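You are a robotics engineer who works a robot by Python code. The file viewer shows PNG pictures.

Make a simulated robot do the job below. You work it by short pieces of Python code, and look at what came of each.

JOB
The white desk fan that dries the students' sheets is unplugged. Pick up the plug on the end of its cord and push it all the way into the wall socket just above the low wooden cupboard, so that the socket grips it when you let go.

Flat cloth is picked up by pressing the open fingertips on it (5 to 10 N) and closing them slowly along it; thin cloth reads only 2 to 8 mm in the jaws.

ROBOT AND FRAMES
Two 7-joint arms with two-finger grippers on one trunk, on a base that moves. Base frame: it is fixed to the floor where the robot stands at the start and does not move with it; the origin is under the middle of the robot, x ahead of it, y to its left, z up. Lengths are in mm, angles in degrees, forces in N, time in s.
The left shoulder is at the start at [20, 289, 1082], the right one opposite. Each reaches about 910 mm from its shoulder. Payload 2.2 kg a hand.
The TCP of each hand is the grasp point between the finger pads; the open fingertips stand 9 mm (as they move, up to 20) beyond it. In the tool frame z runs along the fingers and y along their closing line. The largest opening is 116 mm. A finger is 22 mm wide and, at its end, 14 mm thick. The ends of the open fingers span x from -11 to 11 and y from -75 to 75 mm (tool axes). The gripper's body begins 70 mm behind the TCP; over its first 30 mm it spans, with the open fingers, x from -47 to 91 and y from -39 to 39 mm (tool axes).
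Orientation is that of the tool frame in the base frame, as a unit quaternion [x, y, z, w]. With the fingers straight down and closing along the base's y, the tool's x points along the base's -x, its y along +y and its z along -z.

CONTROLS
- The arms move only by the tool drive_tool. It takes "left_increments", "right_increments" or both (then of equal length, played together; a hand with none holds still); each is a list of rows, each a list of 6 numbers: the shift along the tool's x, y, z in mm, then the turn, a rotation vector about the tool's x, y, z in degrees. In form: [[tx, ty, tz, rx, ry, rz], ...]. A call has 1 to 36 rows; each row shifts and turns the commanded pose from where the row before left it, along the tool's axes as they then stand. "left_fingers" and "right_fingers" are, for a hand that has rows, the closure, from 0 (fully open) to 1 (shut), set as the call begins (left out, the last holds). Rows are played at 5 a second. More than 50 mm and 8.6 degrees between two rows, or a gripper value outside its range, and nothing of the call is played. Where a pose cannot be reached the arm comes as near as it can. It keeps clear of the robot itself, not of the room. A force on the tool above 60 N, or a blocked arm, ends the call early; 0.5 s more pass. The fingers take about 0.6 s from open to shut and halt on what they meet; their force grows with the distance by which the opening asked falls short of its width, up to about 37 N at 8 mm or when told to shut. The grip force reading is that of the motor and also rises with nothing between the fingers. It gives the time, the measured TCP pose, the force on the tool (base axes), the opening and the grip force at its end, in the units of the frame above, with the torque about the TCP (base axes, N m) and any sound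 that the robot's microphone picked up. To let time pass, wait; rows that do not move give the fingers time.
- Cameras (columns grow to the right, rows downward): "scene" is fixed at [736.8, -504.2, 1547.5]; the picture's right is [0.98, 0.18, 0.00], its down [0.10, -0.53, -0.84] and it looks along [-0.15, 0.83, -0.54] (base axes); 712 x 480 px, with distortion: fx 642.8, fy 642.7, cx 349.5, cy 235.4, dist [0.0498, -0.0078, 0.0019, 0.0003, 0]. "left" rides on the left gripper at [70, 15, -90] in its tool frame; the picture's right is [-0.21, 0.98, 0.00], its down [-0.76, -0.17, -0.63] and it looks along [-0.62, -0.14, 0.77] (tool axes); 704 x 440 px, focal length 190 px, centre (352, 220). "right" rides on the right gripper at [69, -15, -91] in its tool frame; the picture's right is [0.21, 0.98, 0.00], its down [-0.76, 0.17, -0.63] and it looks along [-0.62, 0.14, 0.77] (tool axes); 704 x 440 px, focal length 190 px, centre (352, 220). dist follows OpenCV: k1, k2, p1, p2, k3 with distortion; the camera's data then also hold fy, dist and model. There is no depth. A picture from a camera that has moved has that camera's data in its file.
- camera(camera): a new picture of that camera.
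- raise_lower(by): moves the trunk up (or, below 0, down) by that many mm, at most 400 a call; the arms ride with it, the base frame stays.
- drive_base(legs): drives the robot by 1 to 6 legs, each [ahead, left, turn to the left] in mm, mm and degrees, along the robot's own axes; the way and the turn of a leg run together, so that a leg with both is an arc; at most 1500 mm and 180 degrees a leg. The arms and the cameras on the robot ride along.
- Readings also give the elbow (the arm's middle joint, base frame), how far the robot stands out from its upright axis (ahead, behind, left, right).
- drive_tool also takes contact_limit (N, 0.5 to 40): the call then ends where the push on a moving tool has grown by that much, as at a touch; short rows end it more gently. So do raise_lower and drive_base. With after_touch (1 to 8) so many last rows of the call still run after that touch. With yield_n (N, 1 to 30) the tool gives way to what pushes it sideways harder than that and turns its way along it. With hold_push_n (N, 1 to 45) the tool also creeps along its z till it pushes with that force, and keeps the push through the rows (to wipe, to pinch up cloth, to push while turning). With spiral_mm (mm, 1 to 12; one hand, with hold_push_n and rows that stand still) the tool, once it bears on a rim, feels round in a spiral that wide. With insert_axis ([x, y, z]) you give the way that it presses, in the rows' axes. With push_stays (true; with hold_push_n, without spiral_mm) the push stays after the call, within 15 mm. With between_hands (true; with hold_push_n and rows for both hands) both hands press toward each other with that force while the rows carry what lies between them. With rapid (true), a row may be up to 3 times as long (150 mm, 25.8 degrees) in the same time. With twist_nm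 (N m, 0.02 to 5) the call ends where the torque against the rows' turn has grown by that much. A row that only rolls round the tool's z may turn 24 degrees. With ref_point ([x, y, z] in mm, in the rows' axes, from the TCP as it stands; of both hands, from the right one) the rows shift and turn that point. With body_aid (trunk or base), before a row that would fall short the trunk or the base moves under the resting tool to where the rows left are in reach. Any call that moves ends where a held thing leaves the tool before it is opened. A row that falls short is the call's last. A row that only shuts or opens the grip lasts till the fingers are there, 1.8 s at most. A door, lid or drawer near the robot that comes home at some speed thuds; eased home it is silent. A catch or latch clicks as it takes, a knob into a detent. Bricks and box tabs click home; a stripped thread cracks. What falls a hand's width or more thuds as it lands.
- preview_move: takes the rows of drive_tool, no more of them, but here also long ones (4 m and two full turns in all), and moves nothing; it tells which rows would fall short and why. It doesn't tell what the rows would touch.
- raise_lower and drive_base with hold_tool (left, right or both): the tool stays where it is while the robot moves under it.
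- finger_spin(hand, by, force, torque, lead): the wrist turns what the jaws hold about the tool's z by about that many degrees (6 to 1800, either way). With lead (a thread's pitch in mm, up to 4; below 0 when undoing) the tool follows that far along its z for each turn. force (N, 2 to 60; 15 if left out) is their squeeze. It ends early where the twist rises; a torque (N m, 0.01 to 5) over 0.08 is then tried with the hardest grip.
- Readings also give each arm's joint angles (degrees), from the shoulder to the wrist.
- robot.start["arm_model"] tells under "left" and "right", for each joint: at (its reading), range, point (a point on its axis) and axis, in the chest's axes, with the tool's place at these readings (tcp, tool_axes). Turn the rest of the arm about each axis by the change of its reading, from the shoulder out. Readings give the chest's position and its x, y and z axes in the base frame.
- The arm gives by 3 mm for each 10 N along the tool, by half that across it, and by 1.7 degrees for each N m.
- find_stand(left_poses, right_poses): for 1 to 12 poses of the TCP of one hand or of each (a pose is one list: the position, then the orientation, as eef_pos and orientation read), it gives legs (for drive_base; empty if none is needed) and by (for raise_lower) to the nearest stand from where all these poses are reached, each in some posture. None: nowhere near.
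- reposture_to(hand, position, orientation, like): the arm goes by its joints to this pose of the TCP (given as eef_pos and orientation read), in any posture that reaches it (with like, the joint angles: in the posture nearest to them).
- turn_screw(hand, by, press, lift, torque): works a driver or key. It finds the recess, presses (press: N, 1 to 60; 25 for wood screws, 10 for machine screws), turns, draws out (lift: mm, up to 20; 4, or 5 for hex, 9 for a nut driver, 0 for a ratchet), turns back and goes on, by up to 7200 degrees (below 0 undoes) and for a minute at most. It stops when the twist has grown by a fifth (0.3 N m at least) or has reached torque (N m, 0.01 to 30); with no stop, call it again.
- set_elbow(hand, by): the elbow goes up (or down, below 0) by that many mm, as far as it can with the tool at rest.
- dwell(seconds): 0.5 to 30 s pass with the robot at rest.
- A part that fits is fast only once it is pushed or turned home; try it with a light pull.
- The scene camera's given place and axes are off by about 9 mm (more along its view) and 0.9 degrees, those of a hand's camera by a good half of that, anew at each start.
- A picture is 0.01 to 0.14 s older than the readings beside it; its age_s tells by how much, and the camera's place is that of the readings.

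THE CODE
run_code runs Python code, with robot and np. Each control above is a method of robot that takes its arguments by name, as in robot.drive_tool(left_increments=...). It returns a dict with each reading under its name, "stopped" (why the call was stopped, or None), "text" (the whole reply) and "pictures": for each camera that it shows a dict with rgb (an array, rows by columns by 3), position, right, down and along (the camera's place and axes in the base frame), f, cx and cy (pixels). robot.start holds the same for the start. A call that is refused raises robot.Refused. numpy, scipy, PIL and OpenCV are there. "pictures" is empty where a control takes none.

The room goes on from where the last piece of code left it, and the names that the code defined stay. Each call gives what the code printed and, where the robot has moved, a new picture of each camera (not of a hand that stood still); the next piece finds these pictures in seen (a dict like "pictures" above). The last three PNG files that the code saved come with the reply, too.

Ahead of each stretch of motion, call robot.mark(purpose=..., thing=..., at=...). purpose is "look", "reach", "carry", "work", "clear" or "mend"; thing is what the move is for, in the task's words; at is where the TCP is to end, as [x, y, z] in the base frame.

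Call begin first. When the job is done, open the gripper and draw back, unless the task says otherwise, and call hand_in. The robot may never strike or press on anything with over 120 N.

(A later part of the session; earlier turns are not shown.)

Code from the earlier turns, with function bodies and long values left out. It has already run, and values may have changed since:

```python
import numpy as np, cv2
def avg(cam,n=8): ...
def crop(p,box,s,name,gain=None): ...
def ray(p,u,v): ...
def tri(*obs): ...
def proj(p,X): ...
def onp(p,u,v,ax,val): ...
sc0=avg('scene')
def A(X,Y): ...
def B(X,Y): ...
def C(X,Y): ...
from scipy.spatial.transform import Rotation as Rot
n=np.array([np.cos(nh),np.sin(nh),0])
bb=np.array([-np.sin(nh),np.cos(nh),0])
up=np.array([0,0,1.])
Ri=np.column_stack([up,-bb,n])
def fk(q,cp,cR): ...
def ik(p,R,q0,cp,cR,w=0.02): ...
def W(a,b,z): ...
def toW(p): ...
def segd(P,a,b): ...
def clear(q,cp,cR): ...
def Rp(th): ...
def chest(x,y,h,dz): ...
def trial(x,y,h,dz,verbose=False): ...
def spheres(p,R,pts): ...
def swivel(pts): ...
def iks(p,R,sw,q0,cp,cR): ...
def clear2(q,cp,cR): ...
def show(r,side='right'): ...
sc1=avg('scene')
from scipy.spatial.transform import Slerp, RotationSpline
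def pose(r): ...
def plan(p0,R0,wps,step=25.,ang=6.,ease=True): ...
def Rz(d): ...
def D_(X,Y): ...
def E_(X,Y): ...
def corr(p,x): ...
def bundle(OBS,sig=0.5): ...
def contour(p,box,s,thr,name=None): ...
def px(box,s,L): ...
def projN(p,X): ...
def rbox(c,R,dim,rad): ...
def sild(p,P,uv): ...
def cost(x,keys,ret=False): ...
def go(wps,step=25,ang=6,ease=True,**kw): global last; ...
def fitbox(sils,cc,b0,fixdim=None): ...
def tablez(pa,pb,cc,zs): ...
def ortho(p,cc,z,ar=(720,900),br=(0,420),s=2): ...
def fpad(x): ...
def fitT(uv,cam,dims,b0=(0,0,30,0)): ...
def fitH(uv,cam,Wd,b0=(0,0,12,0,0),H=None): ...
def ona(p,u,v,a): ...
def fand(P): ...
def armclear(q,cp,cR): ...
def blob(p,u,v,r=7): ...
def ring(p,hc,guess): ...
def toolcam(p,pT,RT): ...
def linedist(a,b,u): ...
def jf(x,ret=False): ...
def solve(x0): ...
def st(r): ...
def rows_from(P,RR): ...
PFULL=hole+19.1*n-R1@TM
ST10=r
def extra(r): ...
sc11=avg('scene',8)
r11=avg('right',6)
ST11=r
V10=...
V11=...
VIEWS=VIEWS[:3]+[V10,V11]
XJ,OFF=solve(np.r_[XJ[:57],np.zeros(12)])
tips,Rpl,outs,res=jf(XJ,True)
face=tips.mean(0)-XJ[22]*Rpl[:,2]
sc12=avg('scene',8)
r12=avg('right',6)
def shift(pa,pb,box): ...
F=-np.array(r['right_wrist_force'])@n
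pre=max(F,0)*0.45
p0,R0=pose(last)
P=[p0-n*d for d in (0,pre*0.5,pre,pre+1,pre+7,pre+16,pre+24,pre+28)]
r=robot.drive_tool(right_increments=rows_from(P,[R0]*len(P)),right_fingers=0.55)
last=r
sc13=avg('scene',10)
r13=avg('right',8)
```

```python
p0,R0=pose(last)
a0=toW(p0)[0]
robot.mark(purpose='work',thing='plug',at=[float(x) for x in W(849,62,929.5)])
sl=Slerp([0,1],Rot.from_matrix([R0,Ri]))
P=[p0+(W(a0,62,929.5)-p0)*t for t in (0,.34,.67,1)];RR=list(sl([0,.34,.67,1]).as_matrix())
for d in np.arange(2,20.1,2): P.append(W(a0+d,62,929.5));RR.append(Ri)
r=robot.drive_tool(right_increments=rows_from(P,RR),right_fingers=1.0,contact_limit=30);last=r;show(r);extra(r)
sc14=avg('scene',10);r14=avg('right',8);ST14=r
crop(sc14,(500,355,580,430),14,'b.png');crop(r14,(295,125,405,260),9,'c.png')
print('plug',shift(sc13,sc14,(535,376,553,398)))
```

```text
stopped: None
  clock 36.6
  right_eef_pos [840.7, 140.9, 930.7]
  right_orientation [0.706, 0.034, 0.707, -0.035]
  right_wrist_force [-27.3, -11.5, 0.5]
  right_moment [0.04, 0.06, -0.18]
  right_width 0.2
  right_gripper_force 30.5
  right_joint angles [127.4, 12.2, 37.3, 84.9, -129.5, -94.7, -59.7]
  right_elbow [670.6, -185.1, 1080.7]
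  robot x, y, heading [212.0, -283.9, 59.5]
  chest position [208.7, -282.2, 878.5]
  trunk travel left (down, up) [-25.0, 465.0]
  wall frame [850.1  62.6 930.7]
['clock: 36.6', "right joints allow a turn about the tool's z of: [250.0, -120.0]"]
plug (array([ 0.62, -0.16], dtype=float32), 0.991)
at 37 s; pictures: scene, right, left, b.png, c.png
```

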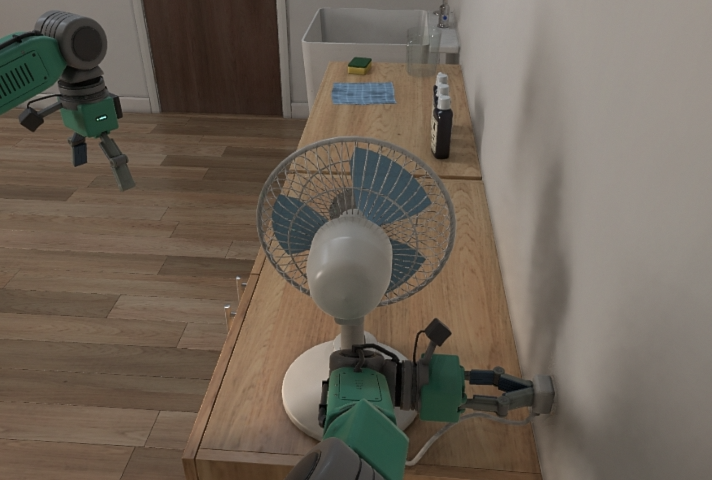

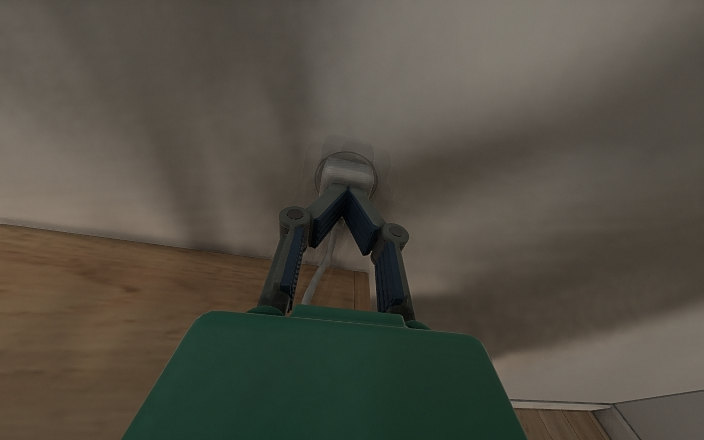

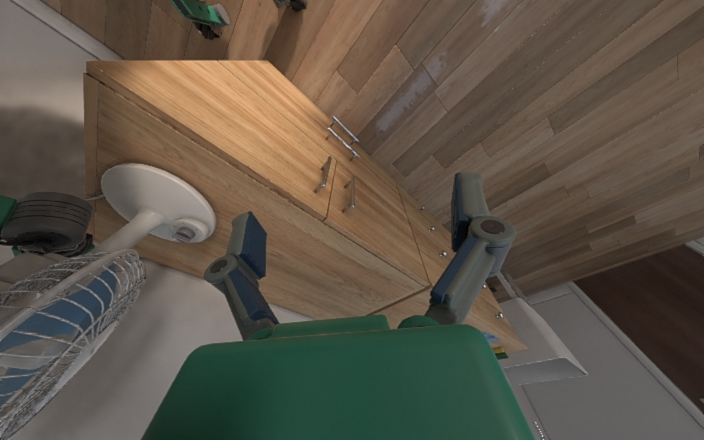

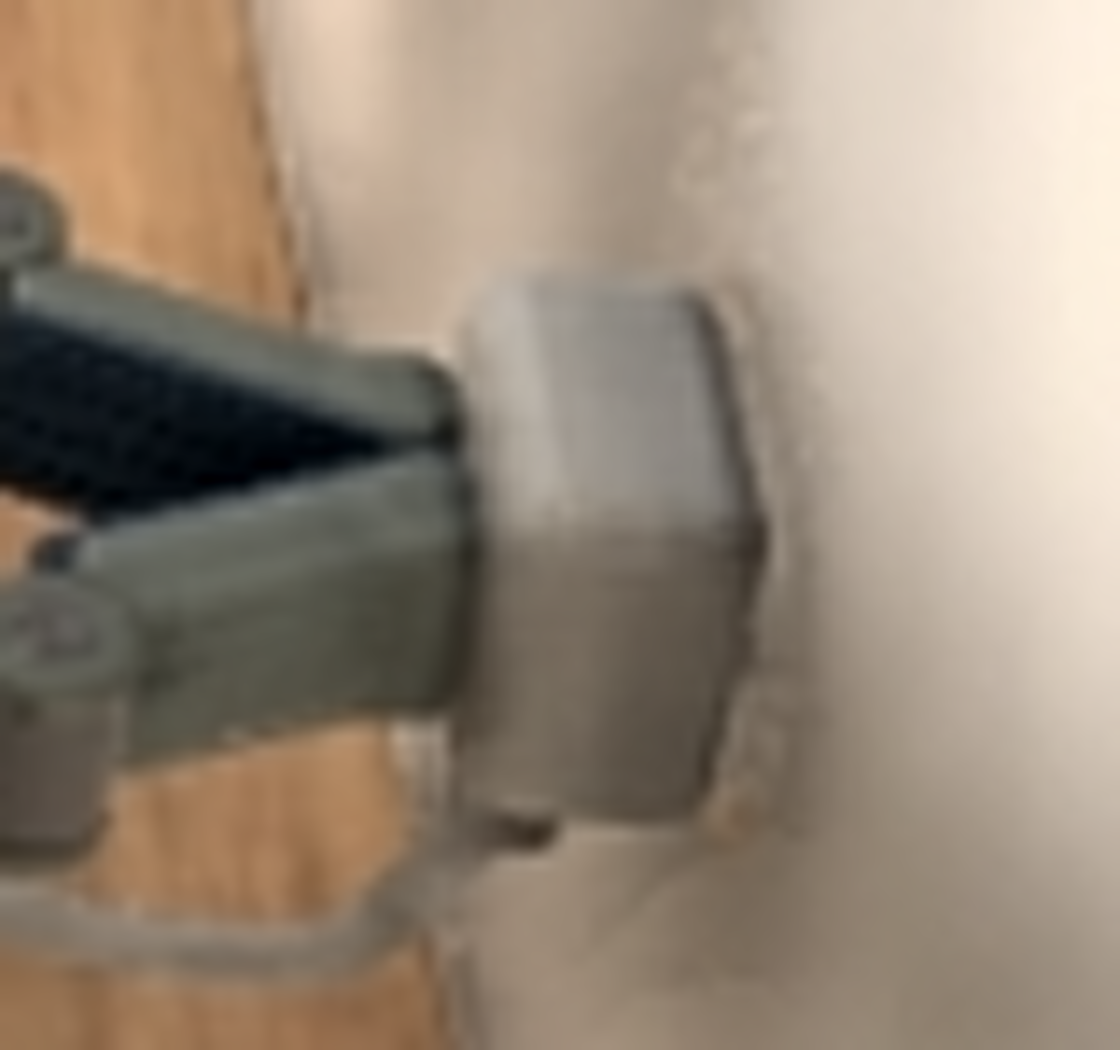

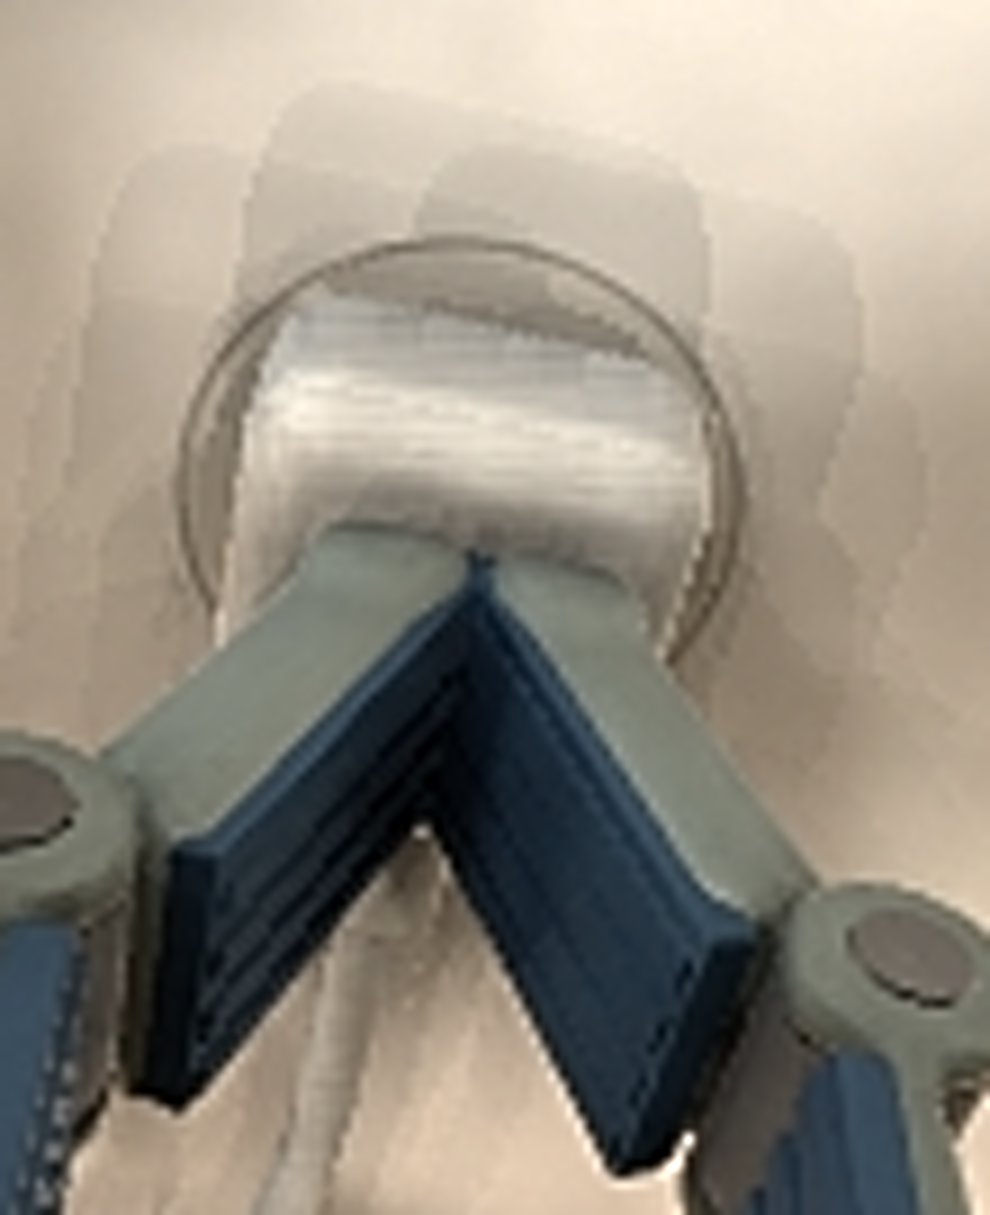

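```python
p0,R0=pose(last)
pre=-14*n
wps=[(p0+pre-8*n,R0),(W(836,20,934)+pre,Ri),(W(812,-60,958)+pre,Ri)]
rowsA=rows_from([p0,p0-6*n,p0-14*n,p0-22*n],[R0]*4)
rowsB,pp,RR=plan(wps[0][0],R0,wps[1:],18,6)
print(robot.preview_move(right_increments=rowsA+rowsB)['text'])
robot.mark(purpose='clear',thing='plug',at=[float(x) for x in W(812,-60,958)])
r=robot.drive_tool(right_increments=rowsA);last=r;show(r);extra(r)
p0,R0=pose(last)
r=go([(W(838,20,934),Ri),(W(812,-60,958),Ri)],step=18,right_fingers=0.0);extra(r)
sc15=avg('scene',10);r15=avg('right',8);ST15=r
crop(sc15,(500,355,580,430),14,'b.png');crop(r15,(150,100,330,300),6,'c.png');crop(sc15,(250,120,600,480),3,'a.png')
print('plug',shift(sc14,sc15,(537,376,554,398)),'fan cage',shift(sc0,sc15,(350,132,460,230)),'fan base',shift(sc1,sc15,(280,325,400,372)))
```

```text
every row is in reach
stopped: None
  clock 38.1
  right_eef_pos [832.4, 137.9, 929.1]
  right_orientation [0.706, 0.033, 0.707, -0.034]
  right_wrist_force [1.1, 0.4, 0.4]
  right_moment [0.01, 0.03, 0.0]
  right_width 0.2
  right_gripper_force 29.6
  right_joint angles [128.3, 11.3, 37.3, 86.3, -128.5, -95.9, -58.8]
  right_elbow [666.8, -182.7, 1083.9]
  robot x, y, heading [212.2, -283.8, 59.5]
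  chest position [213.3, -283.1, 879.6]
  trunk travel left (down, up) [-25.0, 465.0]
  wall frame [841.6  60.4 929.1]
['clock: 38.1', "right joints allow a turn about the tool's z of: [250.0, -120.0]"]
stopped: None
  clock 40.3
  right_eef_pos [813.2, 15.6, 958.7]
  right_orientation [0.706, 0.031, 0.707, -0.03]
  right_wrist_force [-0.1, 0.0, -0.3]
  right_moment [0.0, 0.03, -0.01]
  right_width 114.5
  right_gripper_force 0.0
  right_joint angles [145.9, 17.8, 30.4, 113.4, -123.3, -99.3, -49.6]
  right_elbow [665.1, -274.3, 1157.8]
  robot x, y, heading [212.2, -283.9, 59.5]
  chest position [214.4, -283.7, 878.8]
  trunk travel left (down, up) [-25.0, 465.0]
  wall frame [811.2 -59.6 958.7]
['clock: 40.3', "right joints allow a turn about the tool's z of: [230.0, -130.0]"]
plug (array([0.29, 1.03], dtype=float32), 0.93) fan cage (array([-0.06,  0.02], dtype=float32), 0.937) fan base (array([-0.49,  0.23], dtype=float32), 0.972)
at 40 s; pictures: scene, right, left, b.png, c.png, a.png
```

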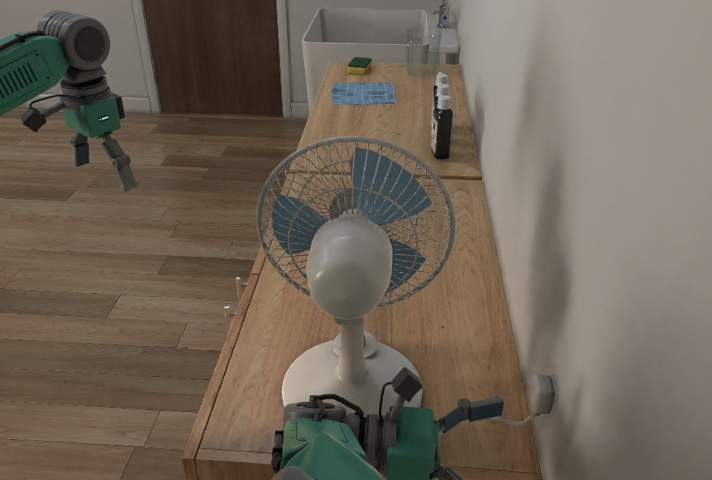

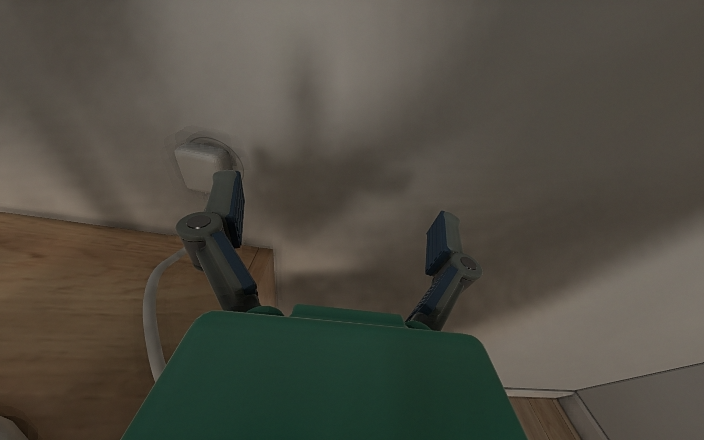

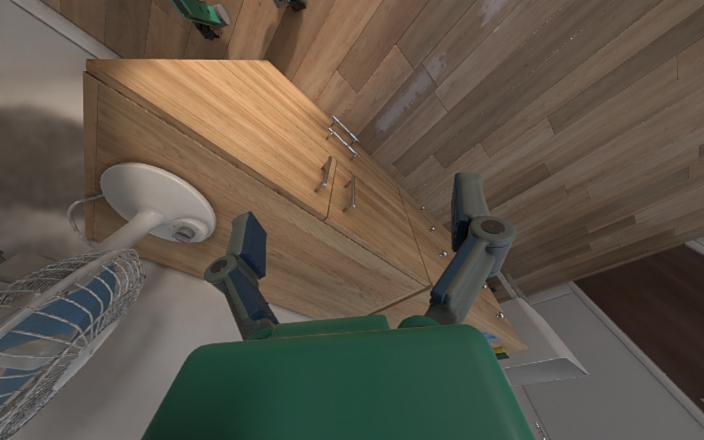

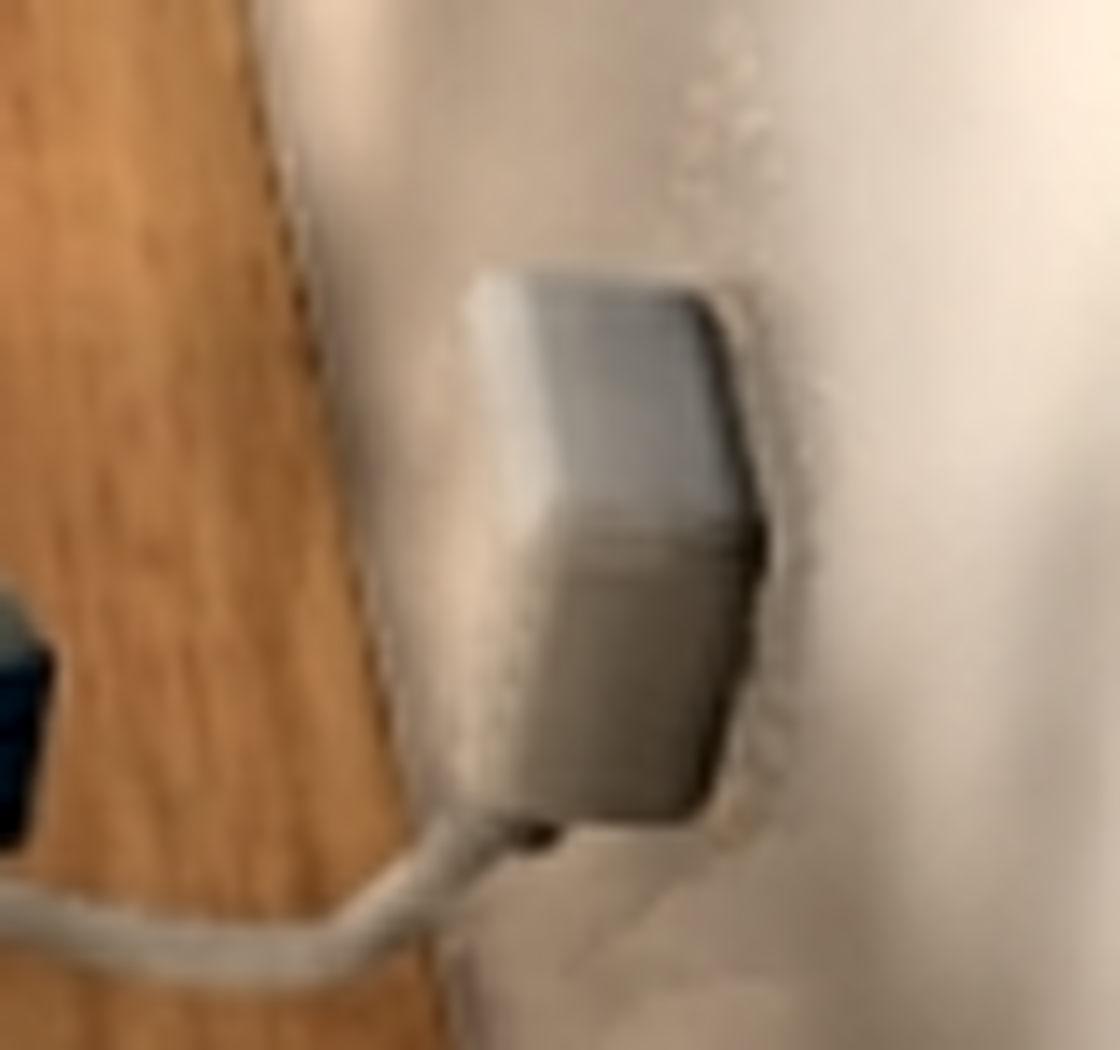

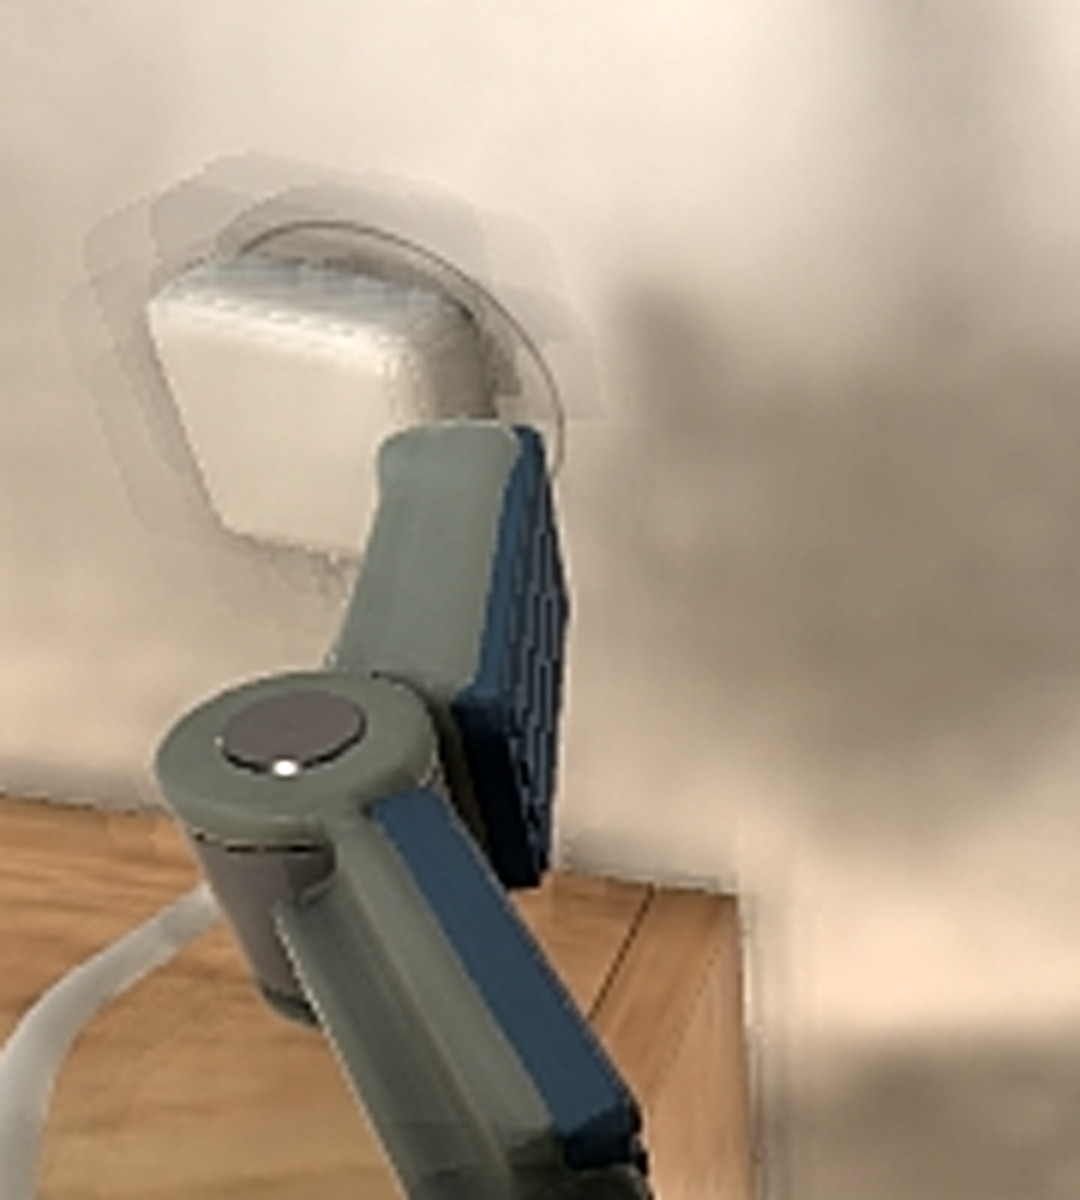

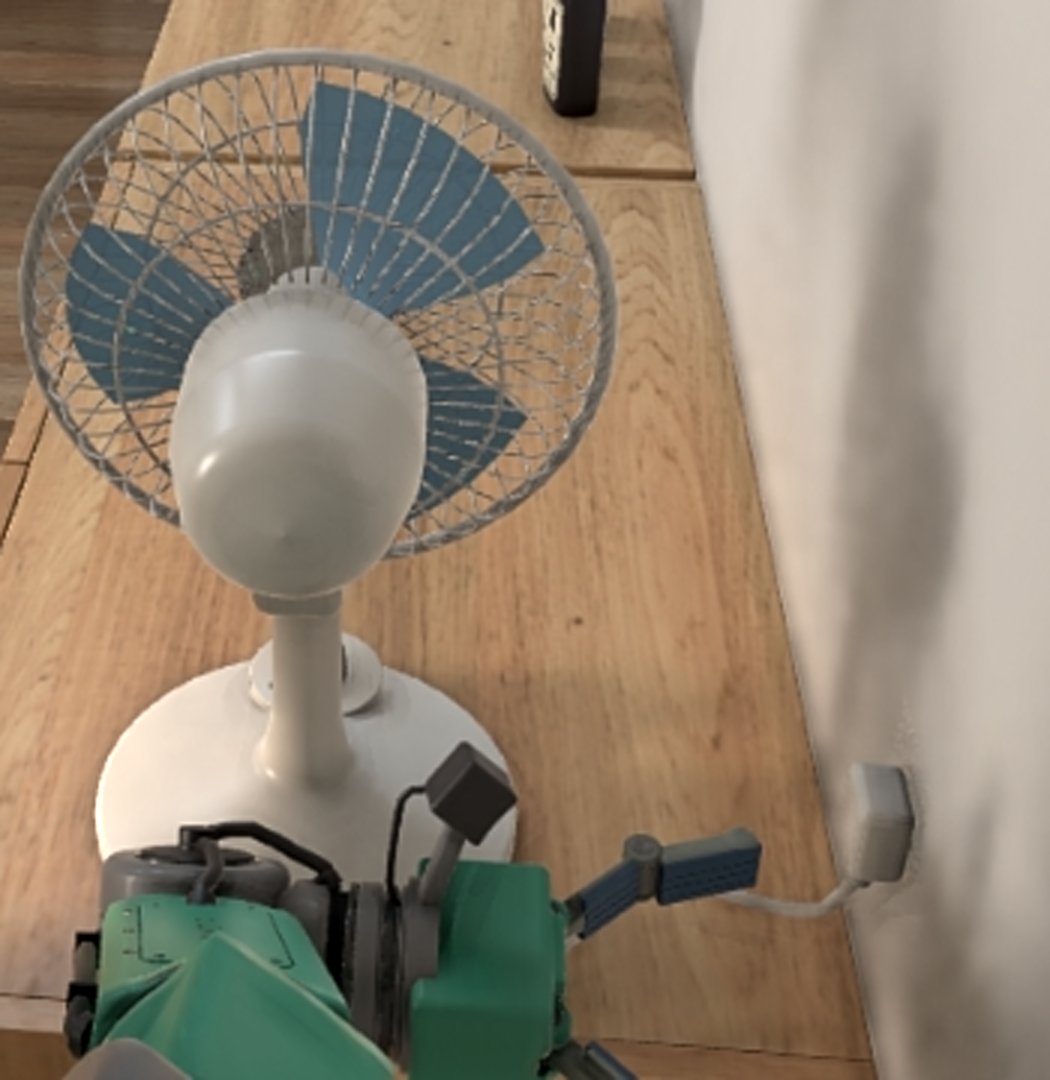

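Request:
hand_in()

```text
Handed in.
```

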